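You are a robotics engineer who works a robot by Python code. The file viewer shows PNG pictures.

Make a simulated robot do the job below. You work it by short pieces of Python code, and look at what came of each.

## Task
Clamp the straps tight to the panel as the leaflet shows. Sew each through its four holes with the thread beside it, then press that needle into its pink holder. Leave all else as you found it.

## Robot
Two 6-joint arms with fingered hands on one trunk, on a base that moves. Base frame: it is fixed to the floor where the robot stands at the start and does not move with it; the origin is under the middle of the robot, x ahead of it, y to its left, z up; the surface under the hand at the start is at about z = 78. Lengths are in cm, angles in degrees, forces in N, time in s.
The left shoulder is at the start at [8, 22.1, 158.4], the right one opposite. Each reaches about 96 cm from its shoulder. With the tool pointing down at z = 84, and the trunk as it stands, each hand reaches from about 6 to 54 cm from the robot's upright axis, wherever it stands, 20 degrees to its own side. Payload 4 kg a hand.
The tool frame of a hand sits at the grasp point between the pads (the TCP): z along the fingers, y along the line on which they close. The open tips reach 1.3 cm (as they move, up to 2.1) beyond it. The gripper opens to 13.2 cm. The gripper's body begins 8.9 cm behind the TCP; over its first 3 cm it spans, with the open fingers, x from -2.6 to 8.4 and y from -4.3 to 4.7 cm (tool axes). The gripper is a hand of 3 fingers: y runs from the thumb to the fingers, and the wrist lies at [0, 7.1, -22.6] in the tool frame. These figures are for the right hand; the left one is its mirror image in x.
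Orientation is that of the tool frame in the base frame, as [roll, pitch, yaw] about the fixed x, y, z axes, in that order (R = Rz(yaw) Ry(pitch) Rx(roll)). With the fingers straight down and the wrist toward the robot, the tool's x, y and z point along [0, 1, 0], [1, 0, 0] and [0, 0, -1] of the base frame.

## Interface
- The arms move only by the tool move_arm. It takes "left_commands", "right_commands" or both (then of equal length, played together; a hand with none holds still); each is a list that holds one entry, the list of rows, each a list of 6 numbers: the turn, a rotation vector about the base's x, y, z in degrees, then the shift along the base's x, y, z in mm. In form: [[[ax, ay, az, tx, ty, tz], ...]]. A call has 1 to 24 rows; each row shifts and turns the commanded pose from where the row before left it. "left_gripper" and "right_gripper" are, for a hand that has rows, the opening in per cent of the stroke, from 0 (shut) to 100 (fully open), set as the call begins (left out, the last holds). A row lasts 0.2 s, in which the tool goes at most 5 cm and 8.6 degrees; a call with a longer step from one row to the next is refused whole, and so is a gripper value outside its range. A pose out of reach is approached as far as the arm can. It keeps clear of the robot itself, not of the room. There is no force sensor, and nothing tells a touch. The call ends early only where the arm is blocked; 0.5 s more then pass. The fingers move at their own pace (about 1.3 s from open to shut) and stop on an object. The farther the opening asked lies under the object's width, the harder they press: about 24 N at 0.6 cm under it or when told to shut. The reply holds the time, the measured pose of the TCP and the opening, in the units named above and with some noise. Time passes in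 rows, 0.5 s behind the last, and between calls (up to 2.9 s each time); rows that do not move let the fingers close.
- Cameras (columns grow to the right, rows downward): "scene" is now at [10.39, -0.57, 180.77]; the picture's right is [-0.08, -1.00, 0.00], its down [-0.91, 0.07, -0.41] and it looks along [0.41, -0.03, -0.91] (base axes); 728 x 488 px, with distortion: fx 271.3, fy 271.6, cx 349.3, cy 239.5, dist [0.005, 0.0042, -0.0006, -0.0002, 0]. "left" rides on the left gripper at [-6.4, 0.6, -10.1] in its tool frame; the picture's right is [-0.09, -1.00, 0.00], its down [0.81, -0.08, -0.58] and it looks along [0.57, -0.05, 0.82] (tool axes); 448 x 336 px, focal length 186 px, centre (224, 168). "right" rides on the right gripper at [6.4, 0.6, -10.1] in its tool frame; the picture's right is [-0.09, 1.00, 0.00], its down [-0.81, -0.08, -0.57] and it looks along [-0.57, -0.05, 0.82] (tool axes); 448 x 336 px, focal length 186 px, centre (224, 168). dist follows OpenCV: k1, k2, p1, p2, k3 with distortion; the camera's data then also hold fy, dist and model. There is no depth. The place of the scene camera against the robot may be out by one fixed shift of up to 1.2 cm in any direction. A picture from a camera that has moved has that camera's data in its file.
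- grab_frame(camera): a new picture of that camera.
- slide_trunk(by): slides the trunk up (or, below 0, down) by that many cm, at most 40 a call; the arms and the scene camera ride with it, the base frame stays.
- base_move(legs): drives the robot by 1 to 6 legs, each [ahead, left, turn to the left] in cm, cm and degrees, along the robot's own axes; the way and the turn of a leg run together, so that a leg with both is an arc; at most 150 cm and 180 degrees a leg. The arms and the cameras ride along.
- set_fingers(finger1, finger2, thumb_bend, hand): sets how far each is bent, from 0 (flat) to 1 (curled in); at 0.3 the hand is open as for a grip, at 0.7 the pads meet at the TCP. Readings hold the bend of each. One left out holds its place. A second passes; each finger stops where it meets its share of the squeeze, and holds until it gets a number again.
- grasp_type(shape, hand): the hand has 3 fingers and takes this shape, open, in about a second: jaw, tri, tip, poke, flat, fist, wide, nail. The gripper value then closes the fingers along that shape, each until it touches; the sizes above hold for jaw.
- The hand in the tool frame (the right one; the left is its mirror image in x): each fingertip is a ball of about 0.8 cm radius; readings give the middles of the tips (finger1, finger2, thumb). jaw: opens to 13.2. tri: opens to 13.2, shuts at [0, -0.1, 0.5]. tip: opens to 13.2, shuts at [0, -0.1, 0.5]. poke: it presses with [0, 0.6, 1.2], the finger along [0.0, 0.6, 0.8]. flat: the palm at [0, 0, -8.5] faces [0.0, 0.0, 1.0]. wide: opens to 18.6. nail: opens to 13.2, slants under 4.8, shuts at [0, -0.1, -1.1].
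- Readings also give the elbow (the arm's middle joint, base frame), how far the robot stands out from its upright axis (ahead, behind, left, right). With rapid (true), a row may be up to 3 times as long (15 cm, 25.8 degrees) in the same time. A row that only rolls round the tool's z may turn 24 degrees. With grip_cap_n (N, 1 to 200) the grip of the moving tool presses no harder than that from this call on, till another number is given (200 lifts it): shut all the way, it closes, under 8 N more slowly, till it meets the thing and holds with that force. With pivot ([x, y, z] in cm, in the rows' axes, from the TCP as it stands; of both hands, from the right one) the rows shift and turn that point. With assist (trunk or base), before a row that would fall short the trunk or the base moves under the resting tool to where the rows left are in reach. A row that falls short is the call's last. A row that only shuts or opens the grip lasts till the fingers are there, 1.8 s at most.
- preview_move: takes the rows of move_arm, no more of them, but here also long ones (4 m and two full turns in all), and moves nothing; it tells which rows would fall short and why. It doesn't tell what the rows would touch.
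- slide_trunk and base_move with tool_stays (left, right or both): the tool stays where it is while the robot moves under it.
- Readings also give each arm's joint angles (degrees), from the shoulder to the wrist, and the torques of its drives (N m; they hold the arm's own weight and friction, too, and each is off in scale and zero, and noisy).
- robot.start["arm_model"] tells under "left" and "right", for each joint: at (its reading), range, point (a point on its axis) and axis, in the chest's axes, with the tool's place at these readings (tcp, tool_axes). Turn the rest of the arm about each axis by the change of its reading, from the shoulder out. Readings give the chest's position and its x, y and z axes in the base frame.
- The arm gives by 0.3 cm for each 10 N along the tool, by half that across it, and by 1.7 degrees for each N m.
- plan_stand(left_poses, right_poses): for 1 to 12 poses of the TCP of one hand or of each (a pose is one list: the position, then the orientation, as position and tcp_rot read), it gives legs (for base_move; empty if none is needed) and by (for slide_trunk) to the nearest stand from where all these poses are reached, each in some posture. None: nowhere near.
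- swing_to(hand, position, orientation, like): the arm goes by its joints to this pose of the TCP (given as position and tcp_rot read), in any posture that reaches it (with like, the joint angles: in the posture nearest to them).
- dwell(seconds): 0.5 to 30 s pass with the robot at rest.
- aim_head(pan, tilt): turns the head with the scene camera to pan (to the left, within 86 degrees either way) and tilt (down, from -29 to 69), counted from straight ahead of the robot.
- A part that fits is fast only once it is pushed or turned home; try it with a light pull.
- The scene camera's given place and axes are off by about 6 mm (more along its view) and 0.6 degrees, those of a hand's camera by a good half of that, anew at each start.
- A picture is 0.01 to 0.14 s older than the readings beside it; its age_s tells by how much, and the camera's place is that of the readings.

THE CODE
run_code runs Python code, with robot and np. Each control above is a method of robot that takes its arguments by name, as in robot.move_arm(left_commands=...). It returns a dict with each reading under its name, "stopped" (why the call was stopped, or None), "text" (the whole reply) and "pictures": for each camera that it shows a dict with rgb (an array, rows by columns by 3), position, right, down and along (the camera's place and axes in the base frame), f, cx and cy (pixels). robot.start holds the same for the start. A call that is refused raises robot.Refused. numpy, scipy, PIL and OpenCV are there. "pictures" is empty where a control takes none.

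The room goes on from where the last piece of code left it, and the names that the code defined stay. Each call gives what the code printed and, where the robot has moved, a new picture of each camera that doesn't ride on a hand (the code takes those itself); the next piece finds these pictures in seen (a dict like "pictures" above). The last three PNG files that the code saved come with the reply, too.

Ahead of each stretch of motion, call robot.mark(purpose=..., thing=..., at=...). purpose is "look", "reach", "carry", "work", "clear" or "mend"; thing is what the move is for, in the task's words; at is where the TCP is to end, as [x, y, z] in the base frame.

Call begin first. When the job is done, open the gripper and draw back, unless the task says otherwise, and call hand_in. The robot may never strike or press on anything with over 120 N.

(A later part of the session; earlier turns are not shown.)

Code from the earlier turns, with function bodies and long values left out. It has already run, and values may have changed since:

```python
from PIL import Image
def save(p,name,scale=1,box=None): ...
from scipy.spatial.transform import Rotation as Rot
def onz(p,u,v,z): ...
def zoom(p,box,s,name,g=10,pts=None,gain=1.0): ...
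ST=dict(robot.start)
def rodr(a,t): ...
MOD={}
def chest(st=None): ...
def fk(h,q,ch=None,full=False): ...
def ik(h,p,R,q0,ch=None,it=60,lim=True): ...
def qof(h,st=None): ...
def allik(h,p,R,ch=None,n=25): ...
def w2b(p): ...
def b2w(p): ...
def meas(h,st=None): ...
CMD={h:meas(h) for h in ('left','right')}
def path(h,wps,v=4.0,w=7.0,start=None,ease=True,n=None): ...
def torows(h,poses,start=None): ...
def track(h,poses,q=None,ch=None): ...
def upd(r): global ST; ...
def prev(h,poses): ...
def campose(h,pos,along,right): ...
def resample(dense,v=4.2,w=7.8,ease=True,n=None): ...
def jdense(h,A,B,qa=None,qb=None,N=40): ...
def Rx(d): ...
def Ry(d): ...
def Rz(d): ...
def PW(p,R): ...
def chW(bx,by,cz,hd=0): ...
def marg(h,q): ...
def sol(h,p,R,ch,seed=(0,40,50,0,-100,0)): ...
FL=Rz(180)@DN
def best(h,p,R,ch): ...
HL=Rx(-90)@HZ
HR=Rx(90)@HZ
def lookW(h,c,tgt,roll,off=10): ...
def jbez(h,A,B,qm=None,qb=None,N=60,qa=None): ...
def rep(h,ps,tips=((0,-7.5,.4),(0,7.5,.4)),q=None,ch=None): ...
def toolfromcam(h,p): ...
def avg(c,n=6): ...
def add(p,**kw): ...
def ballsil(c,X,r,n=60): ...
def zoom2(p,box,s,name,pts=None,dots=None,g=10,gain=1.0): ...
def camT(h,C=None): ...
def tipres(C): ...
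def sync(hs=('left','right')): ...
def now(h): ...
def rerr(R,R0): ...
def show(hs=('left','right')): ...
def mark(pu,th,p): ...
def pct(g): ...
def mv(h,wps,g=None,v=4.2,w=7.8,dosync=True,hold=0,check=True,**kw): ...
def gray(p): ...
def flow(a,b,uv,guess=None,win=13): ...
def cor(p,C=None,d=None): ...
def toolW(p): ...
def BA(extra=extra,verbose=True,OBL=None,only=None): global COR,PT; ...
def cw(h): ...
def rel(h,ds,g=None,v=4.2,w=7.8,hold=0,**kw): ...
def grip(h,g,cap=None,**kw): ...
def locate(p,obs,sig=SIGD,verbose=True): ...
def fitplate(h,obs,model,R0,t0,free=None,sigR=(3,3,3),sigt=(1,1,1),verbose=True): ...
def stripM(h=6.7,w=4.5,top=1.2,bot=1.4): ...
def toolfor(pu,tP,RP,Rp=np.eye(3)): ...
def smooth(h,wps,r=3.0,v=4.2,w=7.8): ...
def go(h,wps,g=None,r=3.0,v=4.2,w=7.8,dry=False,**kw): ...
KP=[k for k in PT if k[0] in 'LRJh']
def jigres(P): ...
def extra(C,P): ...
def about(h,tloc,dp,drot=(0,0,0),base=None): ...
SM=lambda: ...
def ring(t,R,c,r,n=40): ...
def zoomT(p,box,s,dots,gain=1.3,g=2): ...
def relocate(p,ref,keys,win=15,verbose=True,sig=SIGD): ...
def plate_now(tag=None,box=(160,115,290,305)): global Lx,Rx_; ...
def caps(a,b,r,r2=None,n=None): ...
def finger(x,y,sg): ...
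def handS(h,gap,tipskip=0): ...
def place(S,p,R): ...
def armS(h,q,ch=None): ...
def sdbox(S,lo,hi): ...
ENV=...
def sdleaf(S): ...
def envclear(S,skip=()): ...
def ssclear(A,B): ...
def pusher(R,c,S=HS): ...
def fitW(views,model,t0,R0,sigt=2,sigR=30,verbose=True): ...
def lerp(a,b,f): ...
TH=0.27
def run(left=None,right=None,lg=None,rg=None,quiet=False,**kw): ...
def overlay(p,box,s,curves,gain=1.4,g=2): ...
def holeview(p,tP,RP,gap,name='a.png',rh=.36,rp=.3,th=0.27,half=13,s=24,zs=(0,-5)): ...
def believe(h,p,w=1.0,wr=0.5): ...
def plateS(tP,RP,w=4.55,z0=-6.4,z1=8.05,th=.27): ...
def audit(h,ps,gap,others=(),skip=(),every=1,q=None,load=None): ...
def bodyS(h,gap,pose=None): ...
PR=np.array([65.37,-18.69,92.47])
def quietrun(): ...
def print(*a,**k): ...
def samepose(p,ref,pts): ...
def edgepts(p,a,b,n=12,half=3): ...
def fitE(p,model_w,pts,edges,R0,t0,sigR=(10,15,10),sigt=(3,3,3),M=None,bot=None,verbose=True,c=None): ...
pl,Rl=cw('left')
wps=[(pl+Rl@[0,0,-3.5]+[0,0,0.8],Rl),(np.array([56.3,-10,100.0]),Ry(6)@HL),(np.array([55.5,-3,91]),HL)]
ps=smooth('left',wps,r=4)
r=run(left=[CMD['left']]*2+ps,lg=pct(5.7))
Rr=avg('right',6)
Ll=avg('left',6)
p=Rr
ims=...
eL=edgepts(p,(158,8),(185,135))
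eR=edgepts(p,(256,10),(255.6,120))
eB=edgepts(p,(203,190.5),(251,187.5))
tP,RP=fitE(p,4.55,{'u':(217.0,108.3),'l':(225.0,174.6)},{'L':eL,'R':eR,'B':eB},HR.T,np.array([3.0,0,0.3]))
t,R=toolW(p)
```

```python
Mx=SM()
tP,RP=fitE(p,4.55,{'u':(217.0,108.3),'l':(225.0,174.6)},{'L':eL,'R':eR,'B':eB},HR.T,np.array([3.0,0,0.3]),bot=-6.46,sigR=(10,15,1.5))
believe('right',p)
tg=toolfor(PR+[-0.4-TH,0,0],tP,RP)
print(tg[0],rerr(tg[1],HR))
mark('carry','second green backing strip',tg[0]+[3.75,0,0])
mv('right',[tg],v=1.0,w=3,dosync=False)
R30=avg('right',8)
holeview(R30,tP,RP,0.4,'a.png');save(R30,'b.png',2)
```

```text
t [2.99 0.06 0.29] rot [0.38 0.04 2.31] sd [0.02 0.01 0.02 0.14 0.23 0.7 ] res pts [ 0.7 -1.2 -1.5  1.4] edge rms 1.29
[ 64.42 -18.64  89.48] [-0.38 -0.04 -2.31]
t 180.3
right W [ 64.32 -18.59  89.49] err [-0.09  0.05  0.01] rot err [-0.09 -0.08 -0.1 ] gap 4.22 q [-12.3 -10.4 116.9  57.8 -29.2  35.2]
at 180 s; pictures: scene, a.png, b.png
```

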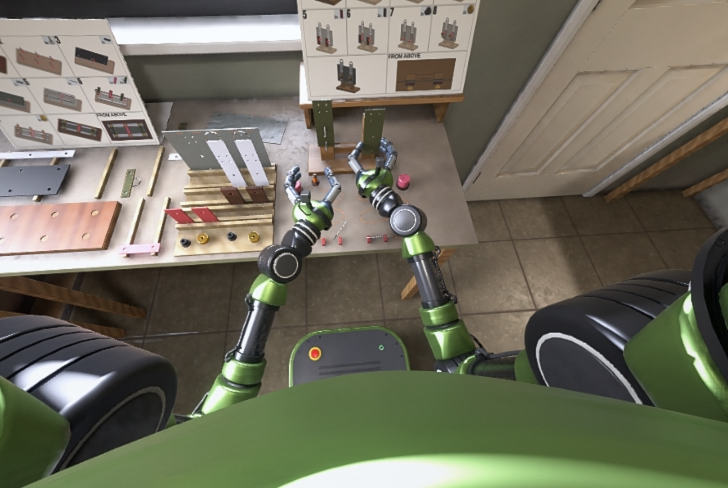

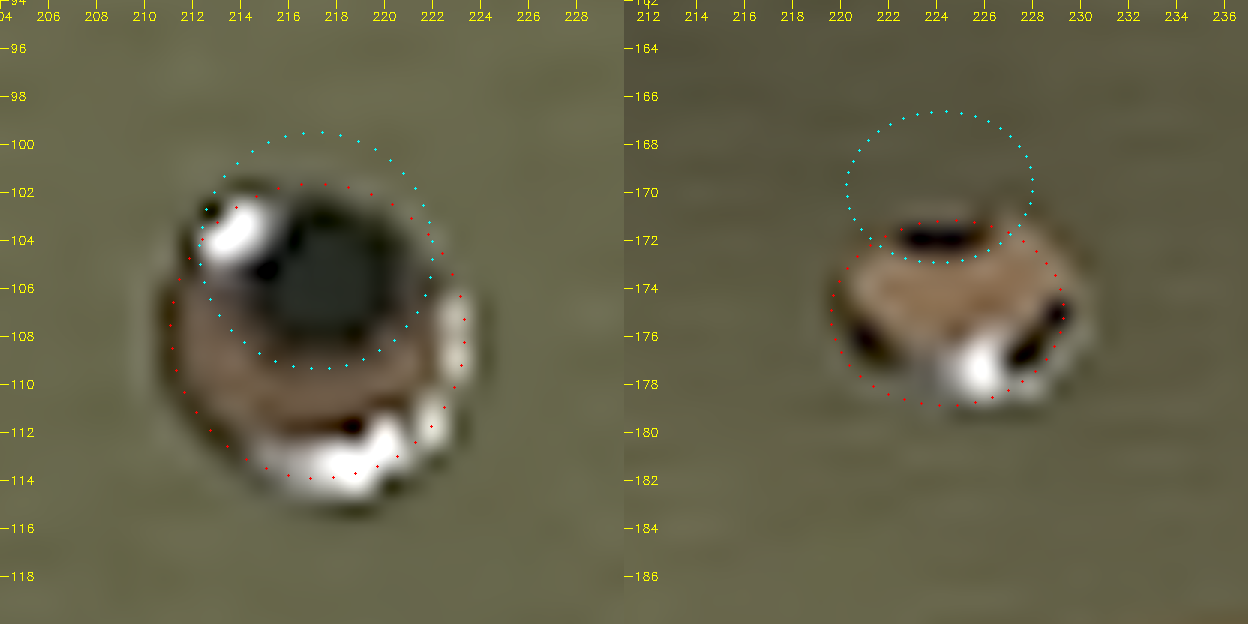

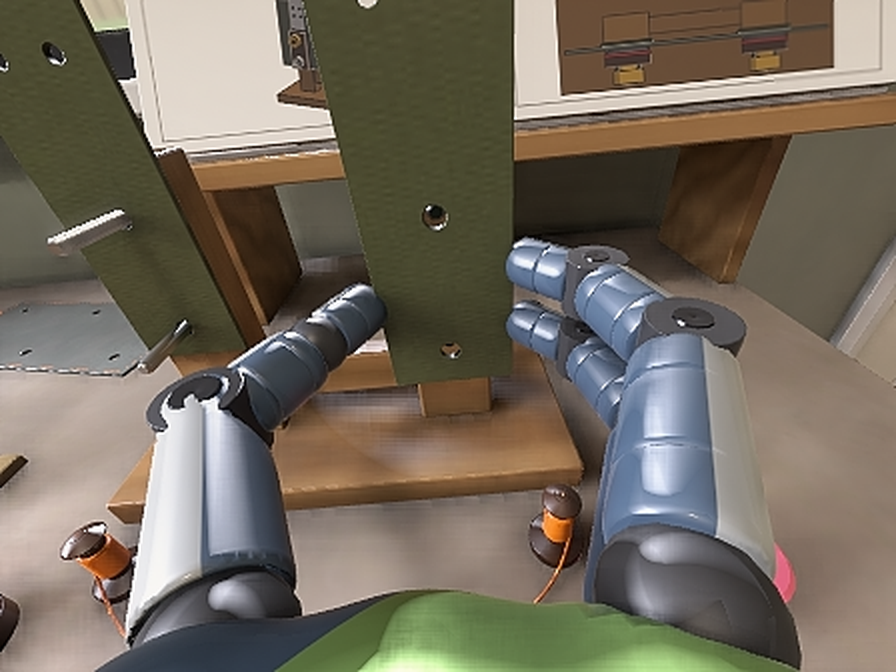

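```python
rel('right',[(1.5,0,0)],v=0.5)
R31=avg('right',6)
holeview(R31,tP,RP,-1.1,'a.png',half=16,s=20);save(R31,'b.png',2)
```

```text
t 184.6
right W [ 65.83 -18.65  89.45] err [-0.09 -0.01 -0.02] rot err [-0.06 -0.1  -0.04] gap 4.19 q [-11.6  -8.1 114.8  58.5 -29.8  34.7]
at 185 s; pictures: scene, a.png, b.png
```

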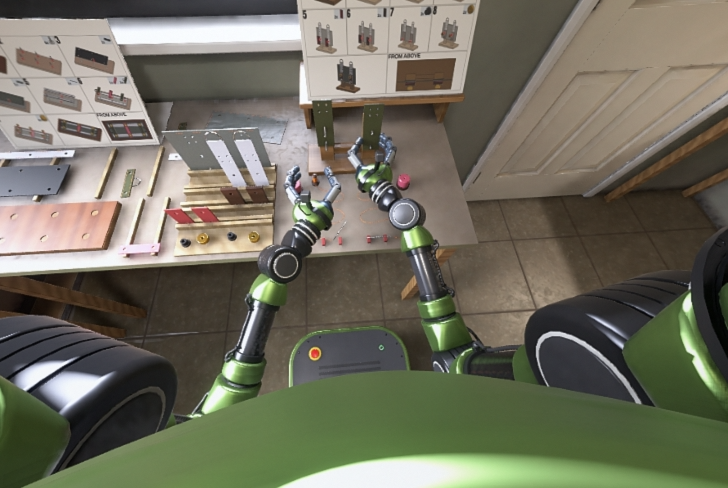

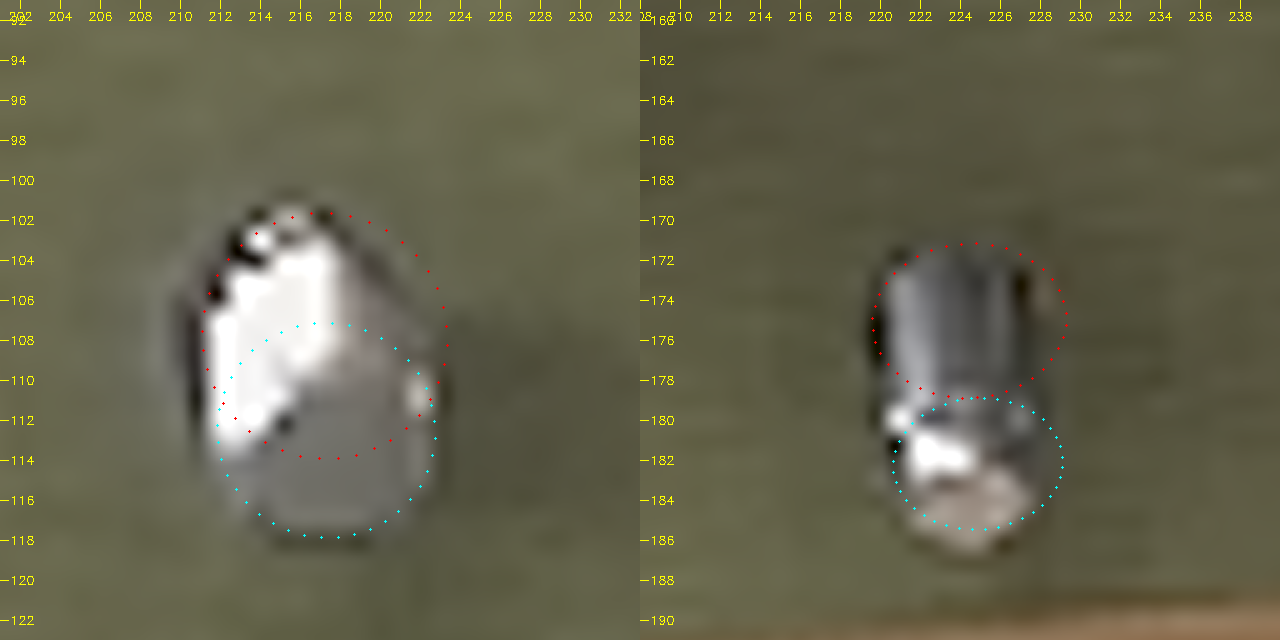

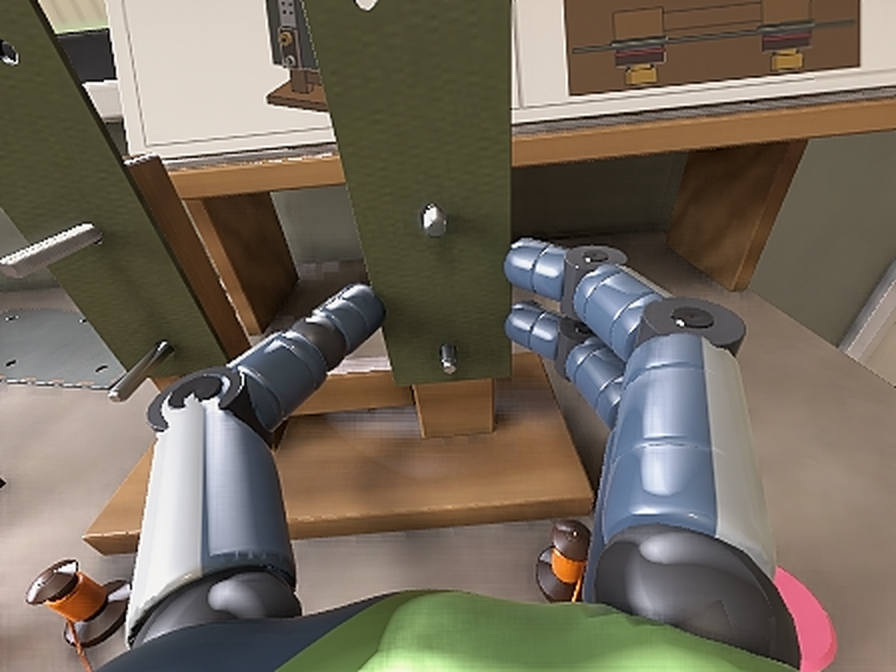

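```python
rel('right',[(2.3,0.05,0)],v=0.6)
R32=avg('right',6);save(R32,'b.png',2)
holeview(R32,tP,RP,-3.35,'a.png',half=26,s=12);
Ll=avg('left',6);zoom(Ll,(220,0,448,200),5,'c.png',gain=1.3);
```

```text
t 188.8
right W [ 68.06 -18.59  89.42] err [-0.15 -0.   -0.05] rot err [-0.13 -0.1  -0.15] gap 4.19 q [-10.9  -4.8 111.5  59.2 -30.4  34.1]
at 190 s; pictures: scene, b.png, a.png, c.png
```

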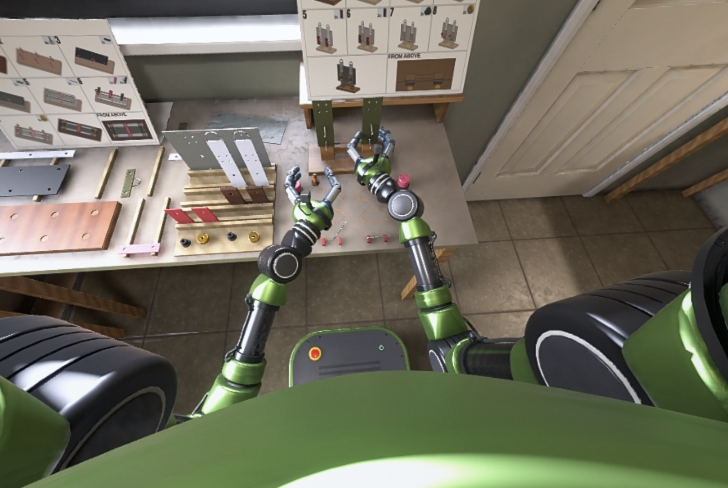

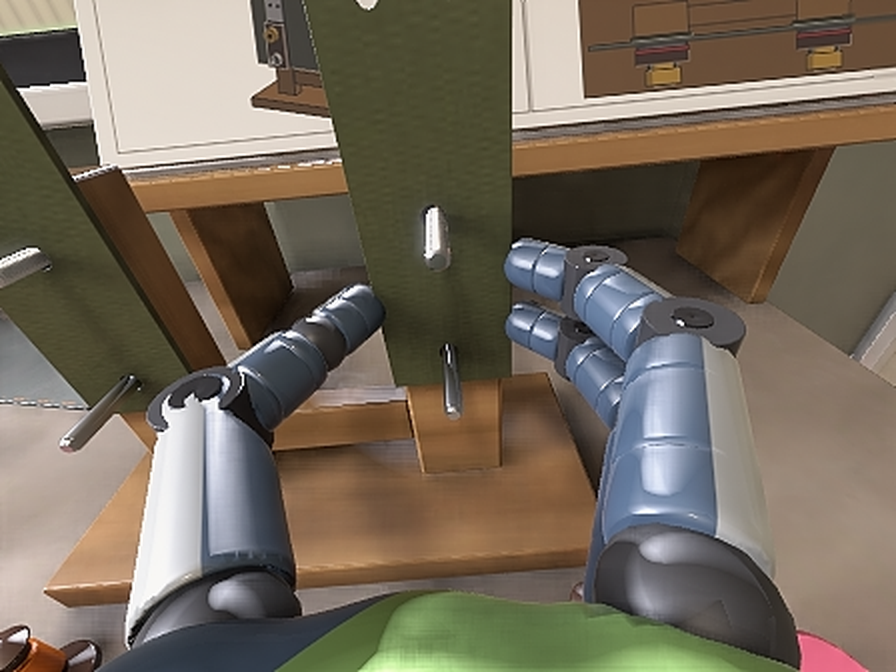

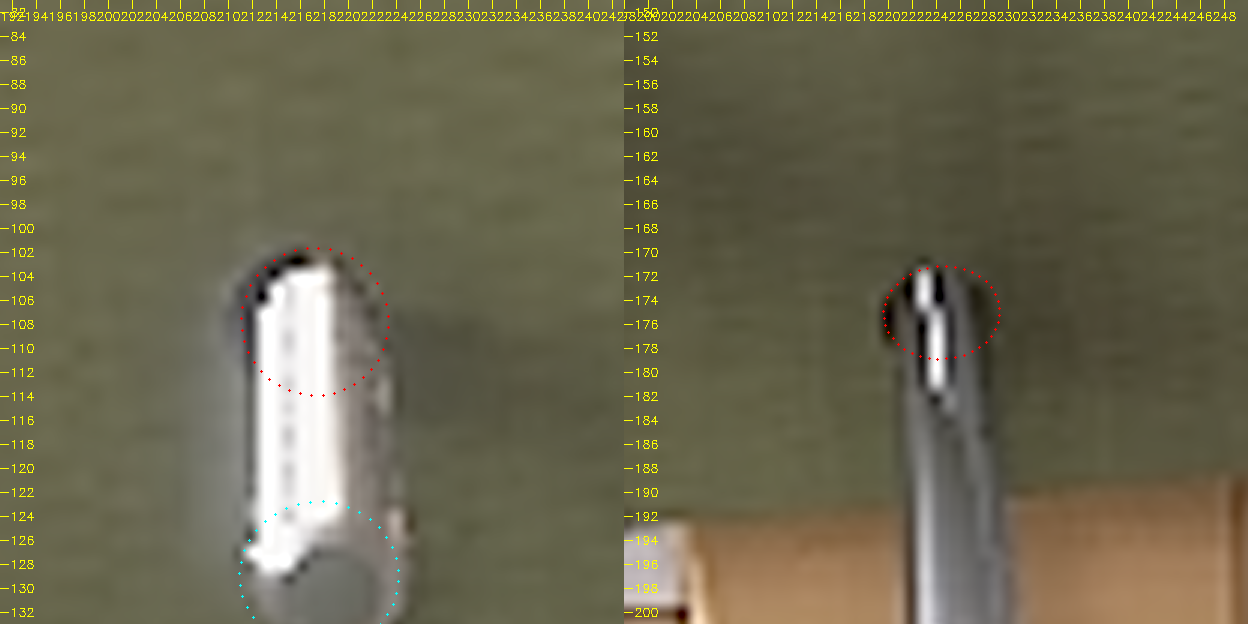

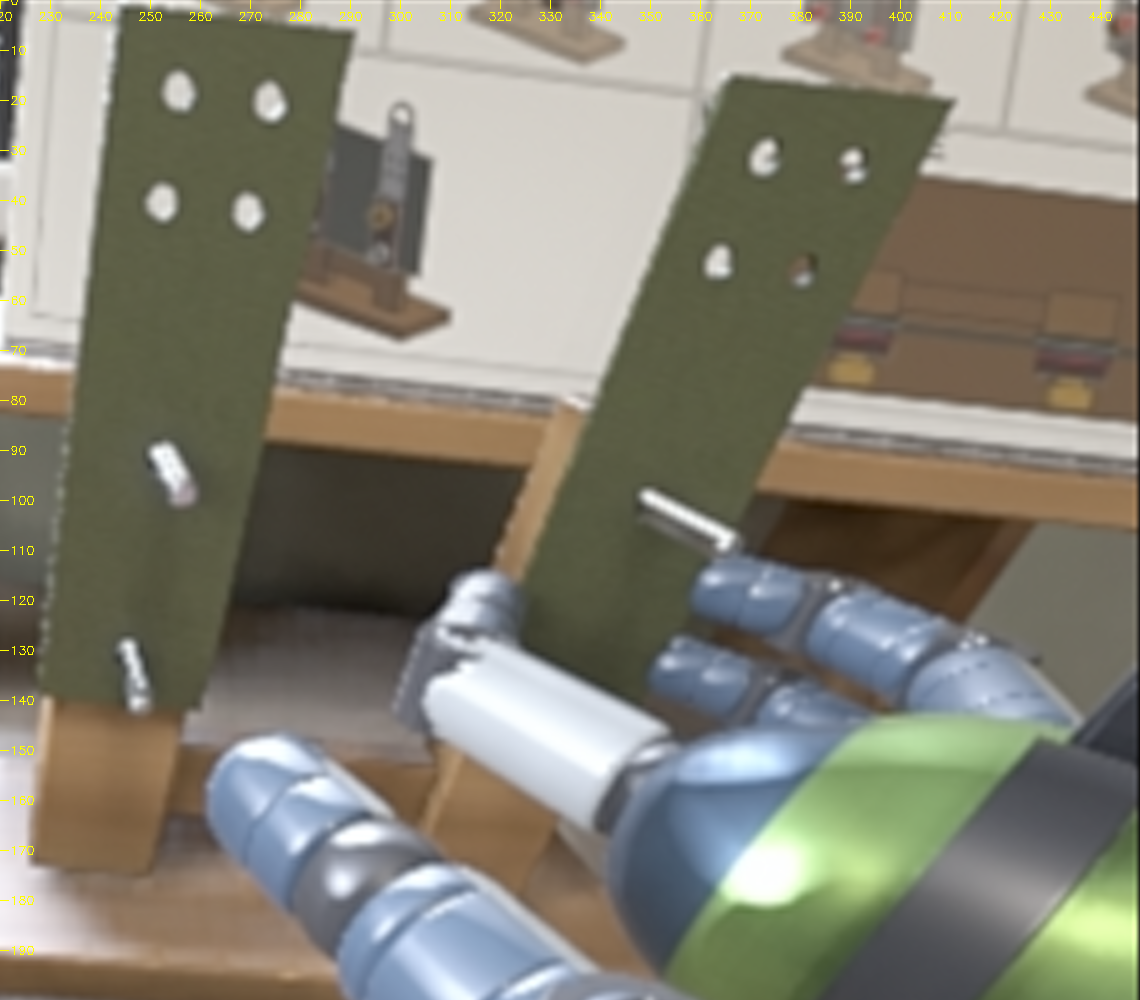

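```python
ENV['stripR']=((68.4,-21,86),(68.75,-16.4,100.6))
for rho in (5,15,25):
  for pos in ((67.4,22.8,93.4),(67.4,22.8,102),(64,5,101),(64.8,-11.2,100.2),(68.2,-11.2,100.2)):
    Rr_=Rx(rho)@FL
    print(rho,pos,[ (q.round(0).tolist(),round(marg('right',q))) for q in allik('right',*PW(pos,Rr_))])
print(MOD['right']['rng'])
```

```text
5 (67.4, 22.8, 93.4) [([-46.0, 80.0, 12.0, 152.0, 63.0, 55.0], 10), ([-46.0, 80.0, 12.0, -28.0, -63.0, -125.0], 10)]
5 (67.4, 22.8, 102) [([-46.0, 85.0, 17.0, 154.0, 71.0, 50.0], 10), ([-46.0, 84.0, 17.0, -26.0, -71.0, -130.0], 15), ([-46.0, 89.0, 8.0, 153.0, 67.0, 53.0], 6)]
5 (64, 5, 101) [([-36.0, 51.0, 86.0, 160.0, 101.0, 29.0], 4), ([-36.0, 51.0, 86.0, -20.0, -101.0, -151.0], 14)]
5 (64.8, -11.2, 100.2) [([-21.0, 43.0, 104.0, -10.0, -107.0, -163.0], 8)]
5 (68.2, -11.2, 100.2) [([-19.0, 46.0, 97.0, -9.0, -103.0, -163.0], 9)]
15 (67.4, 22.8, 93.4) [([-44.0, 64.0, 43.0, 161.0, 70.0, 51.0], 3), ([-44.0, 64.0, 43.0, -19.0, -70.0, -130.0], 41)]
15 (67.4, 22.8, 102) [([-44.0, 71.0, 44.0, 162.0, 77.0, 48.0], 2), ([-44.0, 71.0, 45.0, -18.0, -77.0, -132.0], 38)]
15 (64, 5, 101) [([-33.0, 48.0, 92.0, -11.0, -99.0, -147.0], 16)]
15 (64.8, -11.2, 100.2) [([-16.0, 41.0, 107.0, -0.0, -105.0, -157.0], 10)]
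15 (68.2, -11.2, 100.2) [([-15.0, 44.0, 100.0, 1.0, -101.0, -158.0], 14)]
25 (67.4, 22.8, 93.4) [([-41.0, 57.0, 55.0, -12.0, -68.0, -129.0], 43)]
25 (67.4, 22.8, 102) [([-41.0, 64.0, 57.0, -11.0, -76.0, -130.0], 39)]
25 (64, 5, 101) [([-30.0, 44.0, 97.0, -3.0, -96.0, -142.0], 19)]
25 (64.8, -11.2, 100.2) [([-12.0, 38.0, 109.0, 10.0, -102.0, -152.0], 13)]
25 (68.2, -11.2, 100.2) [([-11.0, 41.0, 102.0, 10.0, -98.0, -153.0], 17)]
[[-107.  107.]
 [ -66.  124.]
 [   2.  147.]
 [-164.  164.]
 [-115.  115.]
 [-172.  172.]]
at 190 s; pictures: none, as the robot has not moved
```

```python
RPN=Rx(18)@FL
p0,R0_=cw('right')
A=(p0+[-6.5,0,0.5],R0_)
B=(np.array([66.6,19.5,103.5]),RPN)
qa,_=ik('right',*PW(*A),qof('right'));qb,_=ik('right',*PW(*B),[-44,68,47,-17,-75,-131])
print(qa,qb)
LB=bodyS('left',5.7)
for qm in (None,[-22,25,108,25,-70,-50],):
    d=jbez('right',PW(*A),PW(*B),qm=qm,qb=qb,qa=qa)
    ps=resample(d);print(len(ps))
    audit('right',ps,4,others=[LB],every=2,q=qa)
```

```text
[-13.01 -13.77 120.39  56.52 -28.95  36.71] [ -41.43   64.28   60.88  -14.92  -84.4  -135.17]
31
[ 62.3 -17.9  90.4] [-13. -13. 119.  55. -30.  34.]  env 2.4 pinRu [3.1] 
[ 64.4 -14.6  92. ] [-15.  -8. 116.  51. -33.  23.]  env 0.2 pinRu [1.1] 
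[ 66.2 -10.8  93.6] [-17.  -3. 112.  47. -37.  13.]  env 0.1 pinLu [-0.1] 
[67.5 -6.6 95. ] [-19.   2. 108.  42. -40.   2.]  env -0.5 stripL [-0.9] 
[68.5 -2.2 96.1] [-21.   7. 105.  38. -44.  -9.]  env -1.0 stripL [-1.9] 
[69.1  2.2 96.9] [-22.  12. 101.  33. -47. -20.]  env 1.4 stripL [-1.6] 
[69.3  6.5 97.3] [-24.  17.  97.  28. -51. -31.]  env 1.9 pinLu [0.1] 
[69.3 10.5 97.5] [-26.  22.  93.  24. -54. -42.]  env 1.4 panel [1.3] 
[69.1 14.  97.4] [-28.  27.  89.  19. -58. -53.]  env 0.9 panel [2.1] 
[68.8 16.9 97.3] [-30.  32.  85.  14. -62. -65.]  env 0.4 straps [2.1] 
[68.4 19.1 97.2] [-32.  38.  81.   9. -65. -77.]  env -0.3 straps [1.2] 
[68.1 20.6 97.4] [-34.  43.  77.   5. -69. -88.]  env 0.2 straps [1.0] 
[67.7 21.3 98. ] [ -36.   49.   73.   -0.  -73. -100.]  env 0.3 straps [1.7] 
[67.4 21.2 99.3] [ -38.   54.   69.   -6.  -77. -113.]  env 0.6 straps [3.3] 
[ 67.   20.5 101.3] [ -40.   60.   64.  -11.  -81. -125.]  env 1.4 straps [5.4] 
[ 66.6  19.5 103.5] [ -41.   64.   61.  -15.  -84. -135.]  env 2.6 straps [7.0] 
32
[ 62.1 -18.   91.1] [-13. -13. 121.  56. -30.  34.]  env 2.6 pinRu [3.2] 
[ 63.4 -15.3  95.4] [-14.  -8. 121.  53. -36.  24.]  env 1.8 pinRu [1.9] 
[ 64.3 -12.4  99.2] [-14.  -4. 121.  49. -42.  14.]  env 2.5 stripR [1.7] 
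[ 64.8  -9.3 102.4] [-15.   1. 120.  46. -47.   4.]  env 2.3 stripL [2.6] 
[ 65.2  -6.  104.8] [-16.   5. 119.  42. -53.  -6.]  env 2.7 stripL [3.7] 
[ 65.4  -2.7 106.6] [-17.  10. 117.  38. -57. -17.]  env 3.7 stripL [5.1] 
[ 65.6   0.7 107.7] [-19.  15. 115.  34. -62. -28.]  env 4.1 stripL [6.7] 
[ 65.9   4.  108.2] [-20.  20. 111.  29. -66. -39.]  env 4.4 stripL [8.8] 
[ 66.2   7.1 108.1] [-22.  25. 108.  25. -70. -51.]  env 3.7 stripL [8.7] 
[ 66.6  10.1 107.6] [-24.  31. 103.  20. -74. -62.]  env 3.9 stripL [7.9] 
[ 67.   12.6 106.7] [-26.  36.  98.  15. -77. -74.]  env 5.5 stripL [6.9] 
[ 67.4  14.9 105.7] [-29.  42.  92.   9. -79. -86.]  env 5.7 straps [5.7] 
[ 67.5  16.6 104.7] [-32.  47.  86.   4. -81. -98.]  env 4.5 straps [4.9] 
[ 67.5  18.  104. ] [ -35.   52.   79.   -2.  -83. -110.]  env 3.6 straps [4.6] 
[ 67.3  18.9 103.5] [ -38.   58.   71.   -8.  -84. -121.]  env 3.0 straps [5.2] 
[ 66.8  19.4 103.4] [ -41.   63.   63.  -14.  -84. -132.]  env 2.7 straps [6.6] 
[ 66.6  19.5 103.5] [ -41.   64.   61.  -15.  -84. -135.]  env 2.6 straps [7.0]
at 190 s; pictures: none, as the robot has not moved
```

```python
from scipy.interpolate import CubicSpline
def blend(h,A,B,mids,qa=None,qb=None,qm=None,N=80,pre=(),post=()):
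    """orientation from a joint-space path, position from a spline through mids [(s,p)] (all W)"""
    d=jbez(h,PW(*A),PW(*B),qm=qm,qb=qb,qa=qa,N=N)
    ss=[0]+[m[0] for m in mids]+[1];P=np.array([A[0]]+[m[1] for m in mids]+[B[0]],float)
    sp=CubicSpline(ss,P,bc_type='natural')
    return [PW(*x) for x in pre]+[(w2b(sp(s)),x[1]) for s,x in zip(np.linspace(0,1,N),d)]+[PW(*x) for x in post]
G=np.array([67.35,22.8,93.45])
B=(G-RPN[:,2]*5,RPN)
A=(p0+[-5,0,0.3],R0_)
d=blend('right',A,B,[(.12,(60.5,-18.5,95)),(.3,(60.5,-14,104)),(.55,(63,0,110)),(.82,(66.8,15.5,106))],qa=qa,qb=qb,qm=[-22,25,108,25,-70,-50],pre=[(p0,R0_)])
ps=resample(d,w=8.3);print(len(ps))
audit('right',ps,3,others=[LB],every=2)
audit('right',[PW(G-RPN[:,2]*s,RPN) for s in (4,3,2,1,0)],1.8,others=[LB],skip=('panel',),q=qb)
```

```text
31
[ 66.2 -18.6  89.6] [-11.  -7. 114.  59. -30.  35.]  env 0.9 stripR [4.1] 
[ 62.2 -18.7  91.3] [-10. -13. 119.  63. -34.  22.]  env 2.6 pinRu [4.5] 
[ 60.9 -18.6  94. ] [ -6. -14. 121.  66. -42.   4.]  env 3.6 pinRu [5.3] 
[ 60.1 -18.   97. ] [ -3. -12. 123.  65. -50.  -9.]  env 5.5 pinRu [5.7] 
[ 60.1 -16.6 100.3] [ -1.  -8. 125.  61. -57. -19.]  env 6.6 stripR [6.6] 
[ 60.4 -14.4 103.5] [ -1.  -3. 126.  55. -64. -27.]  env 7.4 stripR [7.9] 
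[ 60.9 -11.4 106.2] [ -3.   4. 126.  49. -70. -36.]  env 6.7 stripL [9.6] 
[ 61.6  -7.5 108.3] [ -6.  11. 125.  42. -75. -44.]  env 6.0 stripL [9.8] 
[ 62.4  -3.  109.6] [-11.  19. 122.  34. -80. -53.]  env 5.2 stripL [9.7] 
[ 63.4   1.8 110.1] [-16.  27. 117.  26. -85. -64.]  env 5.5 stripL [10.5] 
[ 64.6   6.6 109.7] [-21.  35. 109.  18. -87. -76.]  env 7.7 stripL [10.0] 
[ 65.8  11.1 108.5] [-27.  42. 100.  10. -88. -89.]  env 7.6 straps [7.7] 
[ 66.7  14.9 106.5] [ -31.   48.   89.    2.  -87. -102.]  env 5.6 straps [5.7] 
[ 67.2  17.7 103.7] [ -35.   54.   77.   -4.  -85. -114.]  env 3.4 straps [4.7] 
[ 67.3  19.9 100.6] [ -39.   59.   65.  -11.  -81. -125.]  env 1.5 straps [4.9] 
[67.3 21.3 98.2] [ -42.   63.   54.  -16.  -77. -132.]  env 0.5 straps [6.2] 
[67.3 21.6 97.3] [ -42.   63.   53.  -16.  -75. -132.]  env 0.4 straps [5.9] 
[67.3 21.9 96.3] [ -43.   62.   52.  -16.  -74. -131.]  env 0.3 straps [5.7] 
[67.3 22.2 95.4] [ -43.   62.   51.  -16.  -73. -131.]  env 0.3 straps [5.4] 
[67.3 22.5 94.4] [ -43.   62.   49.  -17.  -71. -130.]  env 0.3 straps [5.2] 
[67.4 22.8 93.4] [ -43.   62.   48.  -17.  -70. -129.]  env 0.3 straps [5.1]
at 190 s; pictures: none, as the robot has not moved
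```

```python
B=(G-RPN[:,2]*6,RPN)
d=blend('right',A,B,[(.12,(60.5,-18.5,95)),(.3,(60.5,-14,104)),(.55,(63,0,110)),(.82,(66.8,15.3,106.5))],qa=qa,qb=qb,qm=[-22,25,108,25,-70,-50],pre=[(p0,R0_)])
ps=resample(d,w=8.3);print(len(ps))
mark('clear','second green backing strip',b2w(ps[7][0]))
run(right=[CMD['right']]*2+ps[:8],rg=pct(5.8),quiet=True)
R33=avg('right',2)
mark('reach','grey panel',G)
run(right=ps[8:],rg=pct(2.0))
R34=avg('right',6);save(R34,'b.png',2)
L34=avg('left',6);save(L34,'c.png',2)
```

```text
31
t 199.1
right W [67.37 20.98 99.25] err [0.02 0.03 0.1 ] rot err [-0.06 -0.11  0.04] gap 1.96 q [ -42.4   62.8   56.8  -16.   -79.1 -133.1]
at 200 s; pictures: scene, b.png, c.png
```

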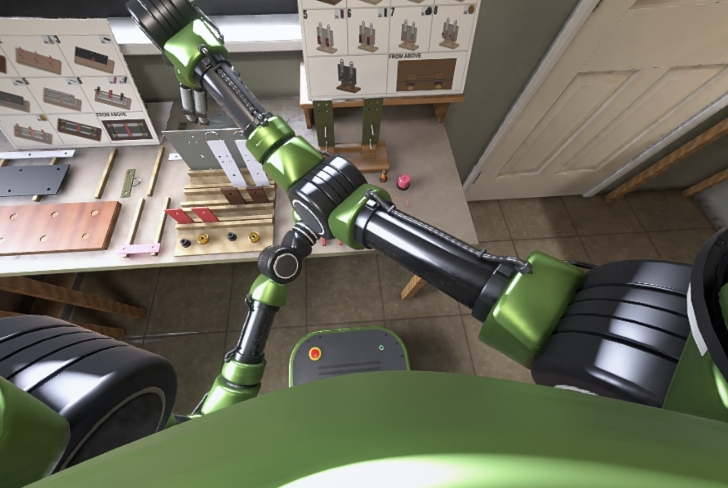

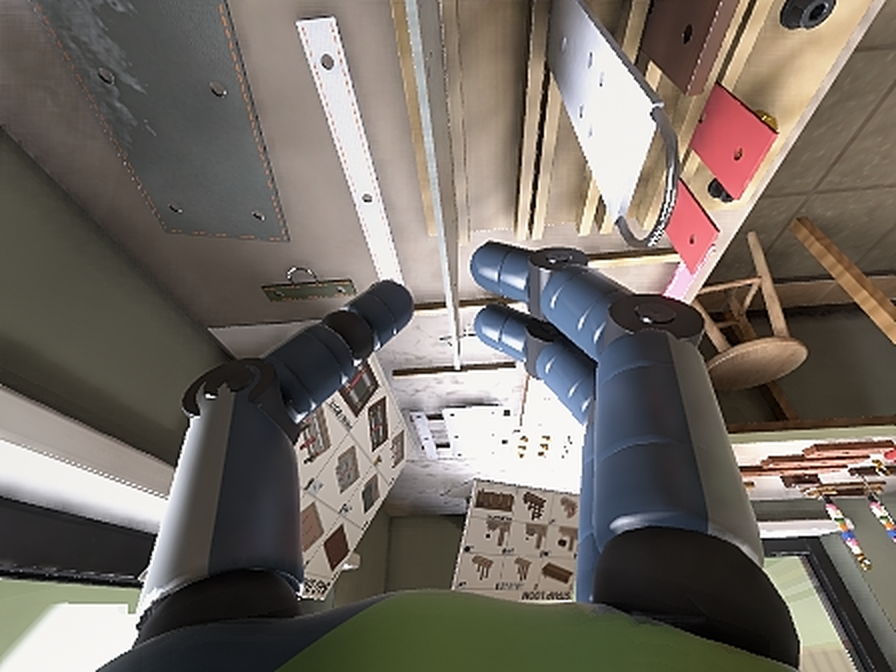

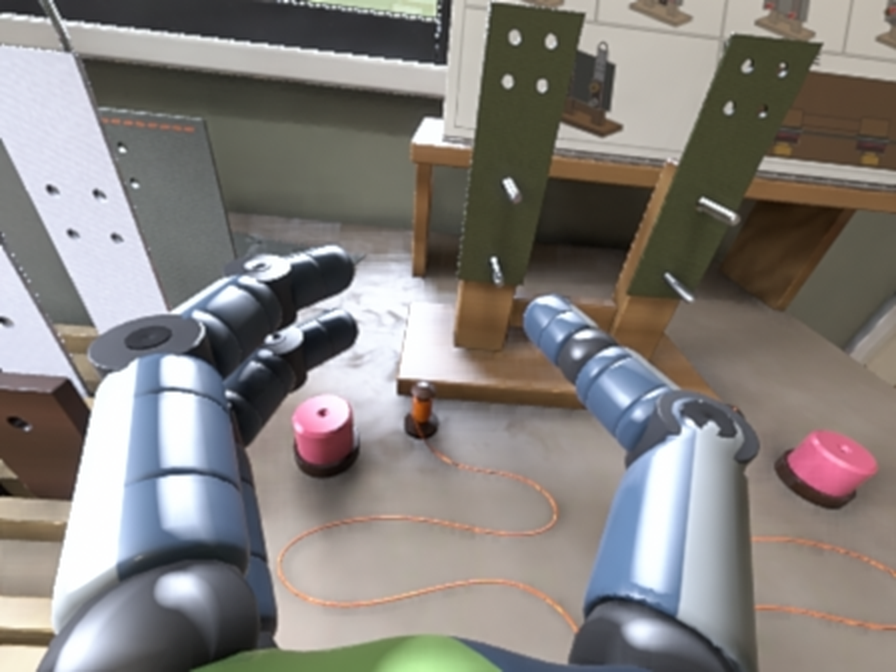

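```python
p=R34
zoom2(p,(180,0,260,200),5,'a.png',pts=[PT['pTL'],(67.47,22.8,94.25),(67.47,18,94.25)],gain=1.0)
c=cor(p)
for a,b in [((208.5,10),(225,150)),((213.5,10),(228.5,150))]:
    e=edgepts(p,a,b,8,2)
    print([onz(c,u,v,94.25).round(2).tolist() for u,v in e])
print(c['position'])
```

```text
[[67.36, 14.56, 94.25], [67.34, 15.5, 94.25], [67.36, 16.58, 94.25], [67.35, 17.84, 94.25], [67.36, 19.33, 94.25], [67.38, 21.13, 94.25], [67.35, 23.34, 94.25], [67.39, 26.11, 94.25]]
[[67.18, 14.59, 94.25], [67.01, 15.53, 94.25], [67.0, 16.61, 94.25], [67.04, 17.87, 94.25], [67.06, 19.37, 94.25], [66.98, 21.17, 94.25], [66.94, 23.38, 94.25], [66.99, 26.15, 94.25]]
[ 66.53  11.58 107.45]
at 200 s; pictures: a.png
```

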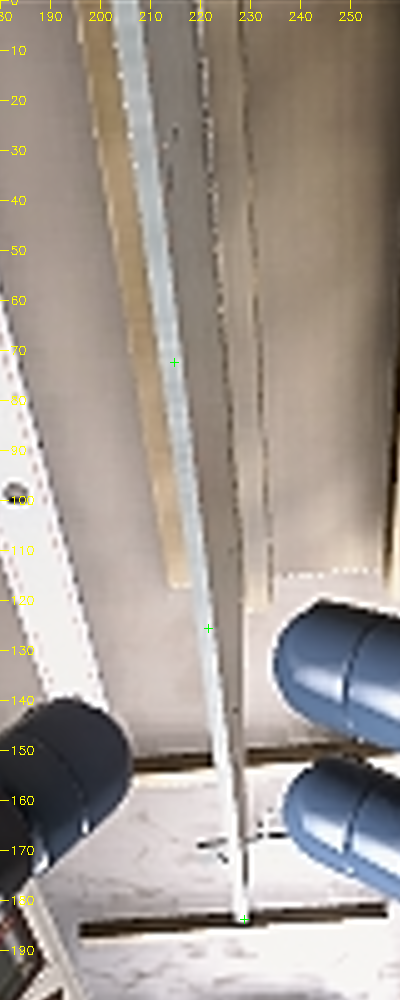

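```python
RPN2=Ry(3)@RPN
G=np.array([67.45,22.6,93.35])
mark('reach','grey panel',G)
mv('right',[(G-RPN2[:,2]*2.5,RPN2),(G,RPN2)],v=2.0,dosync=False)
R35=avg('right',4);save(R35,'a.png',2)
r=grip('right',0,cap=24)
R36=avg('right',4);save(R36,'b.png',2)
```

```text
t 201.1
right W [67.35 22.43 93.28] err [-0.1  -0.17 -0.07] rot err [-0.14  0.    0.06] gap 1.96 q [ -42.6   63.3   46.3  -15.   -72.  -129.9]
t 203.0 gap 0.06 [[1.18, 0.64, 0.52], [-1.21, 0.72, 0.47], [0.03, -0.75, 0.21]] [0.71, 0.7, 0.72]
at 203 s; pictures: scene, a.png, b.png
```

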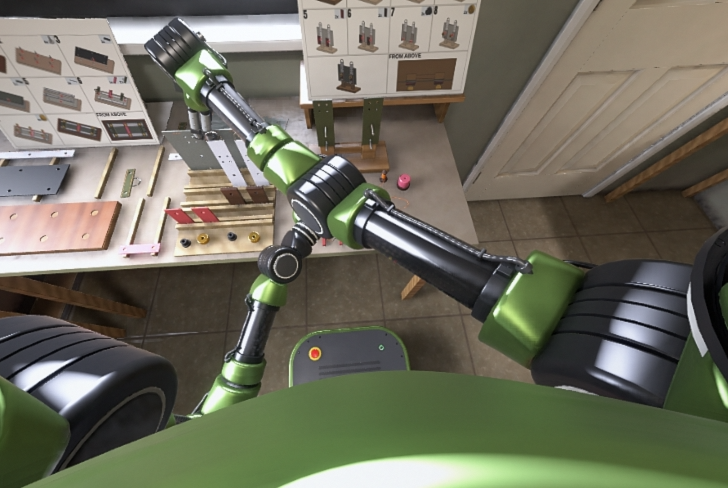

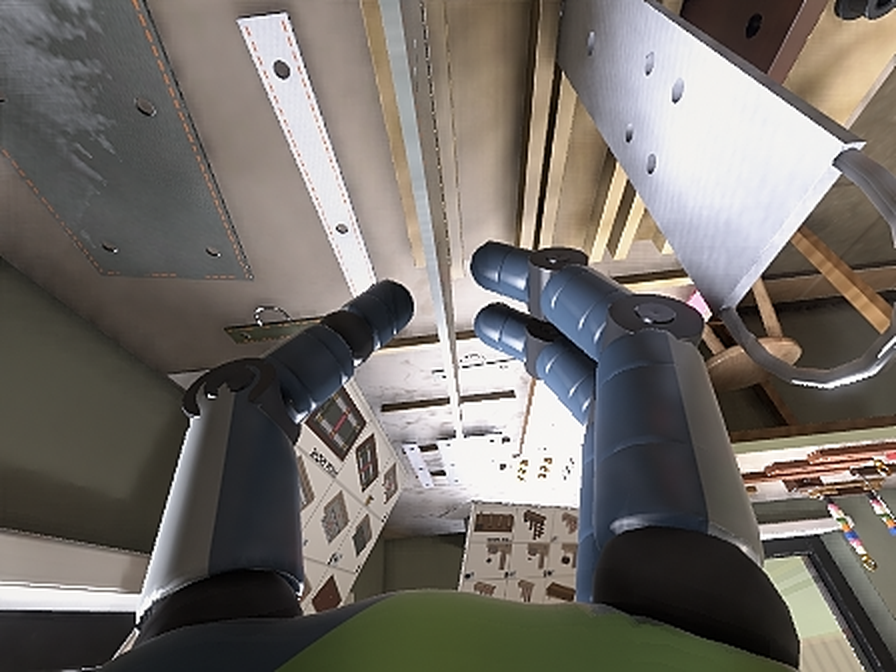

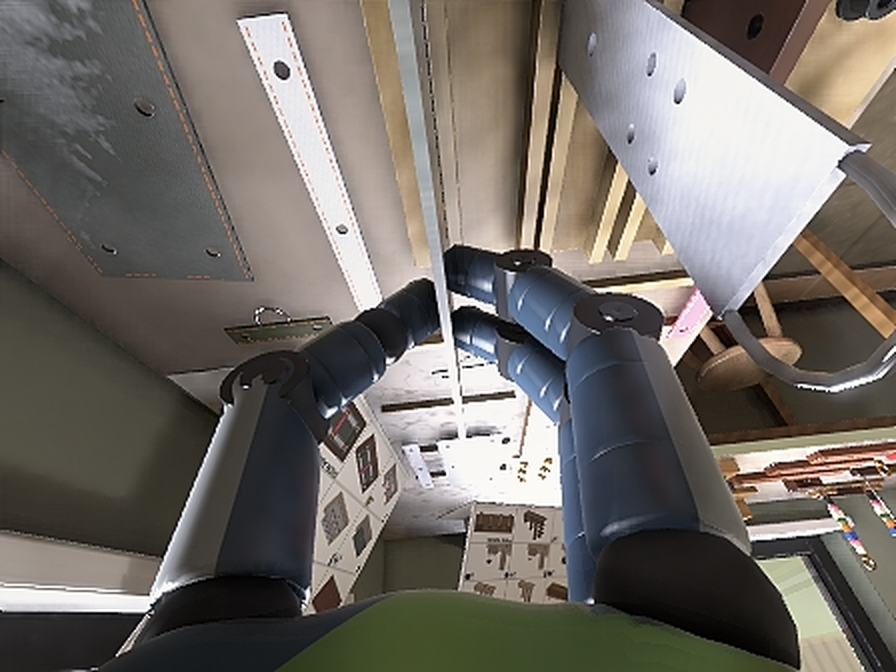

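```python
mark('carry','grey panel',(68,-11.4,100.2))
rel('right',[(0.1,0,3),(0.1,0,4.5)],v=1.5)
R37=avg('right',4);save(R37,'a.png',2)
L37=avg('left',6);save(L37,'b.png',2)
print(ST['right_fingertips'])
```

```text
t 204.9
right W [ 67.69  22.6  100.92] err [0.04 0.   0.07] rot err [-0.14  0.03  0.13] gap 0.06 q [ -42.5   69.4   46.5  -14.5  -78.  -131.7]
[[1.18, 0.64, 0.52], [-1.21, 0.72, 0.47], [0.03, -0.75, 0.21]]
at 205 s; pictures: scene, a.png, b.png
```

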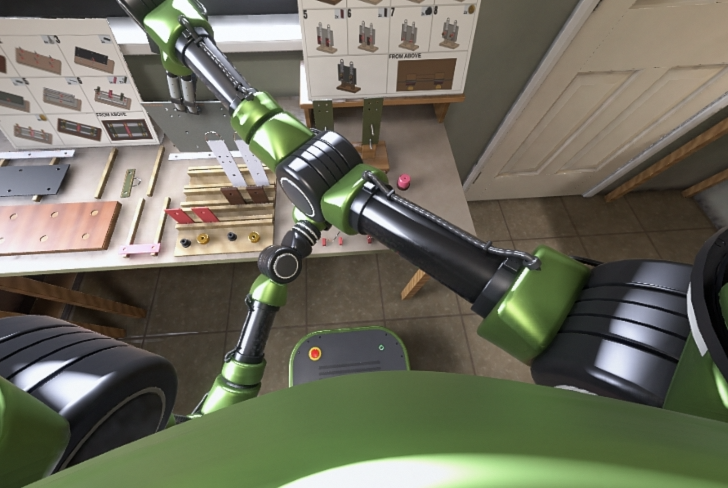

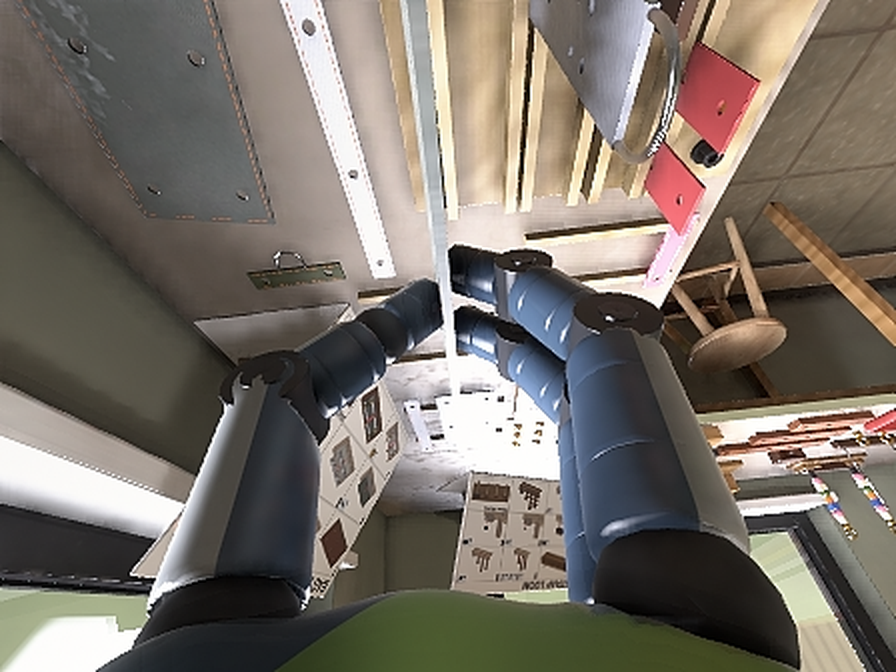

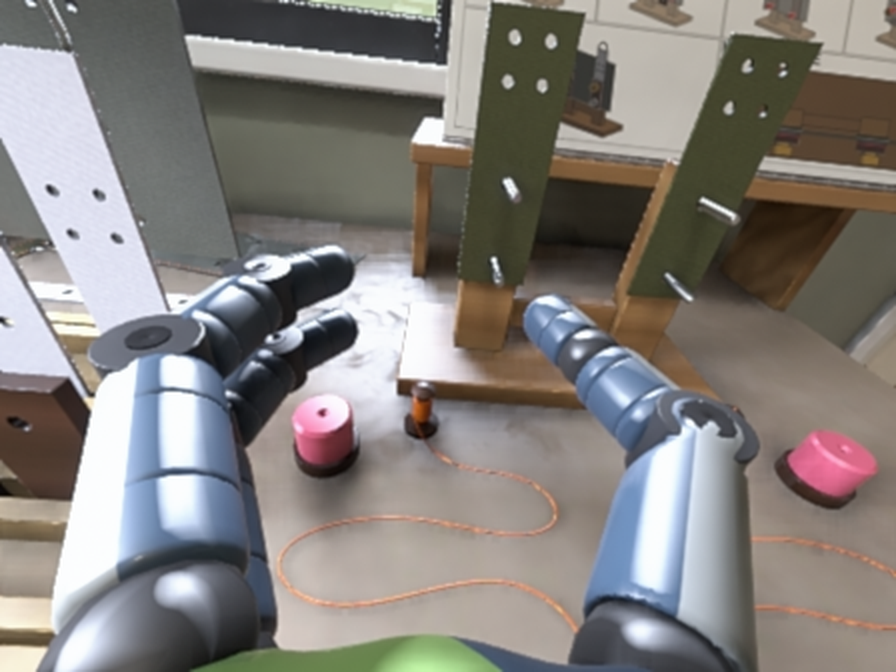

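```python
pr,Rr_=cw('right')
psR=smooth('right',[((66.6,14,101.4),Rr_),((63.6,8,100.9),Rr_),((63.6,-11.4,100.15),Rr_)],r=3,v=3.0)
# panel in the tool frame (nominal)
pc=np.array([67.65-0.135,21.33,85.67+7.5]);RPp=Rr_.T@Ry(-2);tPp=Rr_.T@(pc+[0.25,0,0]-pr)
LP=plateS(tPp,RPp,w=23.2,z0=-7.1,z1=8.6)
psL=smooth('left',[((56.5,-10,90.3),HL),((60.6,-12.7,90),HL)],r=3,v=1.4)
print(len(psR),len(psL))
audit('right',psR,0.2,others=[bodyS('left',13)],skip=('panel',),load=LP)
audit('left',psL,13,others=[bodyS('right',0.2,(np.array([63.6,-11.4,100.15]),Rr_))],every=2)
```

```text
13 10
[ 67.5  21.2 100.9] [ -41.   67.   51.  -13.  -80. -133.]  env 3.0 straps [7.9] load 5.7 rails [11.5]
[ 67.1  18.3 101.1] [ -40.   63.   60.  -12.  -84. -135.]  env 2.8 straps [6.5] load 5.6 straps [10.6]
[ 66.7  15.5 101.3] [ -38.   59.   68.  -11.  -88. -138.]  env 2.6 straps [5.6] load 5.2 straps [10.1]
[ 65.9  12.7 101.3] [ -37.   56.   75.  -10.  -92. -140.]  env 1.9 straps [4.9] load 4.4 straps [9.3]
[ 64.7  10.1 101.1] [ -35.   52.   83.   -9.  -96. -141.]  env 1.2 straps [4.8] load 3.1 straps [8.0]
[ 63.8   7.3 100.9] [ -33.   49.   89.   -8.  -99. -143.]  env 1.3 straps [5.2] load 1.4 pinLl [7.2]
[ 63.6   4.5 100.8] [ -31.   47.   93.   -7. -101. -145.]  env 3.6 straps [6.1] load 1.2 pinLl [7.0]
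[ 63.6   1.6 100.7] [ -28.   46.   97.   -5. -102. -147.]  env 4.8 stripL [6.9] load 1.2 pinLl [7.0]
[ 63.6  -1.3 100.5] [ -26.   44.  100.   -3. -104. -148.]  env 2.4 stripL [7.8] load 1.2 pinLl [7.0]
[ 63.6  -4.2 100.4] [ -23.   43.  103.   -1. -105. -150.]  env 1.4 stripL [8.9] load 1.2 pinLl [7.0]
[ 63.6  -7.1 100.3] [ -20.   42.  105.    1. -106. -152.]  env 1.3 stripL [9.5] load 1.2 pinRl [7.0]
[ 63.6 -10.  100.2] [ -17.   41.  107.    3. -107. -154.]  env 1.7 stripL [9.2] load 1.2 pinRl [7.0]
[ 63.6 -11.4 100.2] [ -15.   40.  108.    4. -108. -155.]  env 2.7 stripL [9.3] load 1.2 pinLl [7.0]
[55.6 -3.6 90.9] [-23. -20. 127.  48. -24.  45.]  env 5.2 brown [9.2] 
[56.  -6.2 90.7] [-28. -18. 125.  38. -21.  54.]  env 7.4 holdL [9.1] 
[56.5 -8.7 90.4] [-32. -16. 123.  27. -19.  64.]  env 7.5 holdL [7.5] 
[ 57.9 -10.9  90.2] [-34. -12. 119.  21. -19.  70.]  env 6.5 pinRu [6.5] 
[ 60.1 -12.3  90. ] [-34.  -8. 115.  21. -19.  70.]  env 4.3 pinLu [6.8] 
[ 60.6 -12.7  90. ] [-34.  -7. 114.  21. -19.  70.]  env 3.8 pinLu [6.8]
at 205 s; pictures: none, as the robot has not moved
```

```python
psR=smooth('right',[((66.6,14,101.4),Rr_),((63.5,8.3,100.9),Rr_),((63.5,-11.4,100.15),Rr_)],r=3,v=2.6)
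psL2=[CMD['left']]*(len(psR)-len(psL))+psL
run(right=psR,left=psL2,lg=100)
R38=avg('right',6);save(R38,'a.png',2)
L38=avg('left',8);save(L38,'b.png',2.5)
```

```text
t 212.6
left W [ 60.41 -12.65  90.07] err [-0.19  0.05  0.07] rot err [0.11 0.08 0.25] gap 13.19 q [-34.9  -7.6 115.2  18.4 -18.3  72.3]
right W [ 63.3  -11.51 100.21] err [-0.2  -0.11  0.06] rot err [-0.14  0.06  0.11] gap 0.03 q [ -15.5   40.   109.3    3.3 -109.  -154.6]
at 213 s; pictures: scene, a.png, b.png
```

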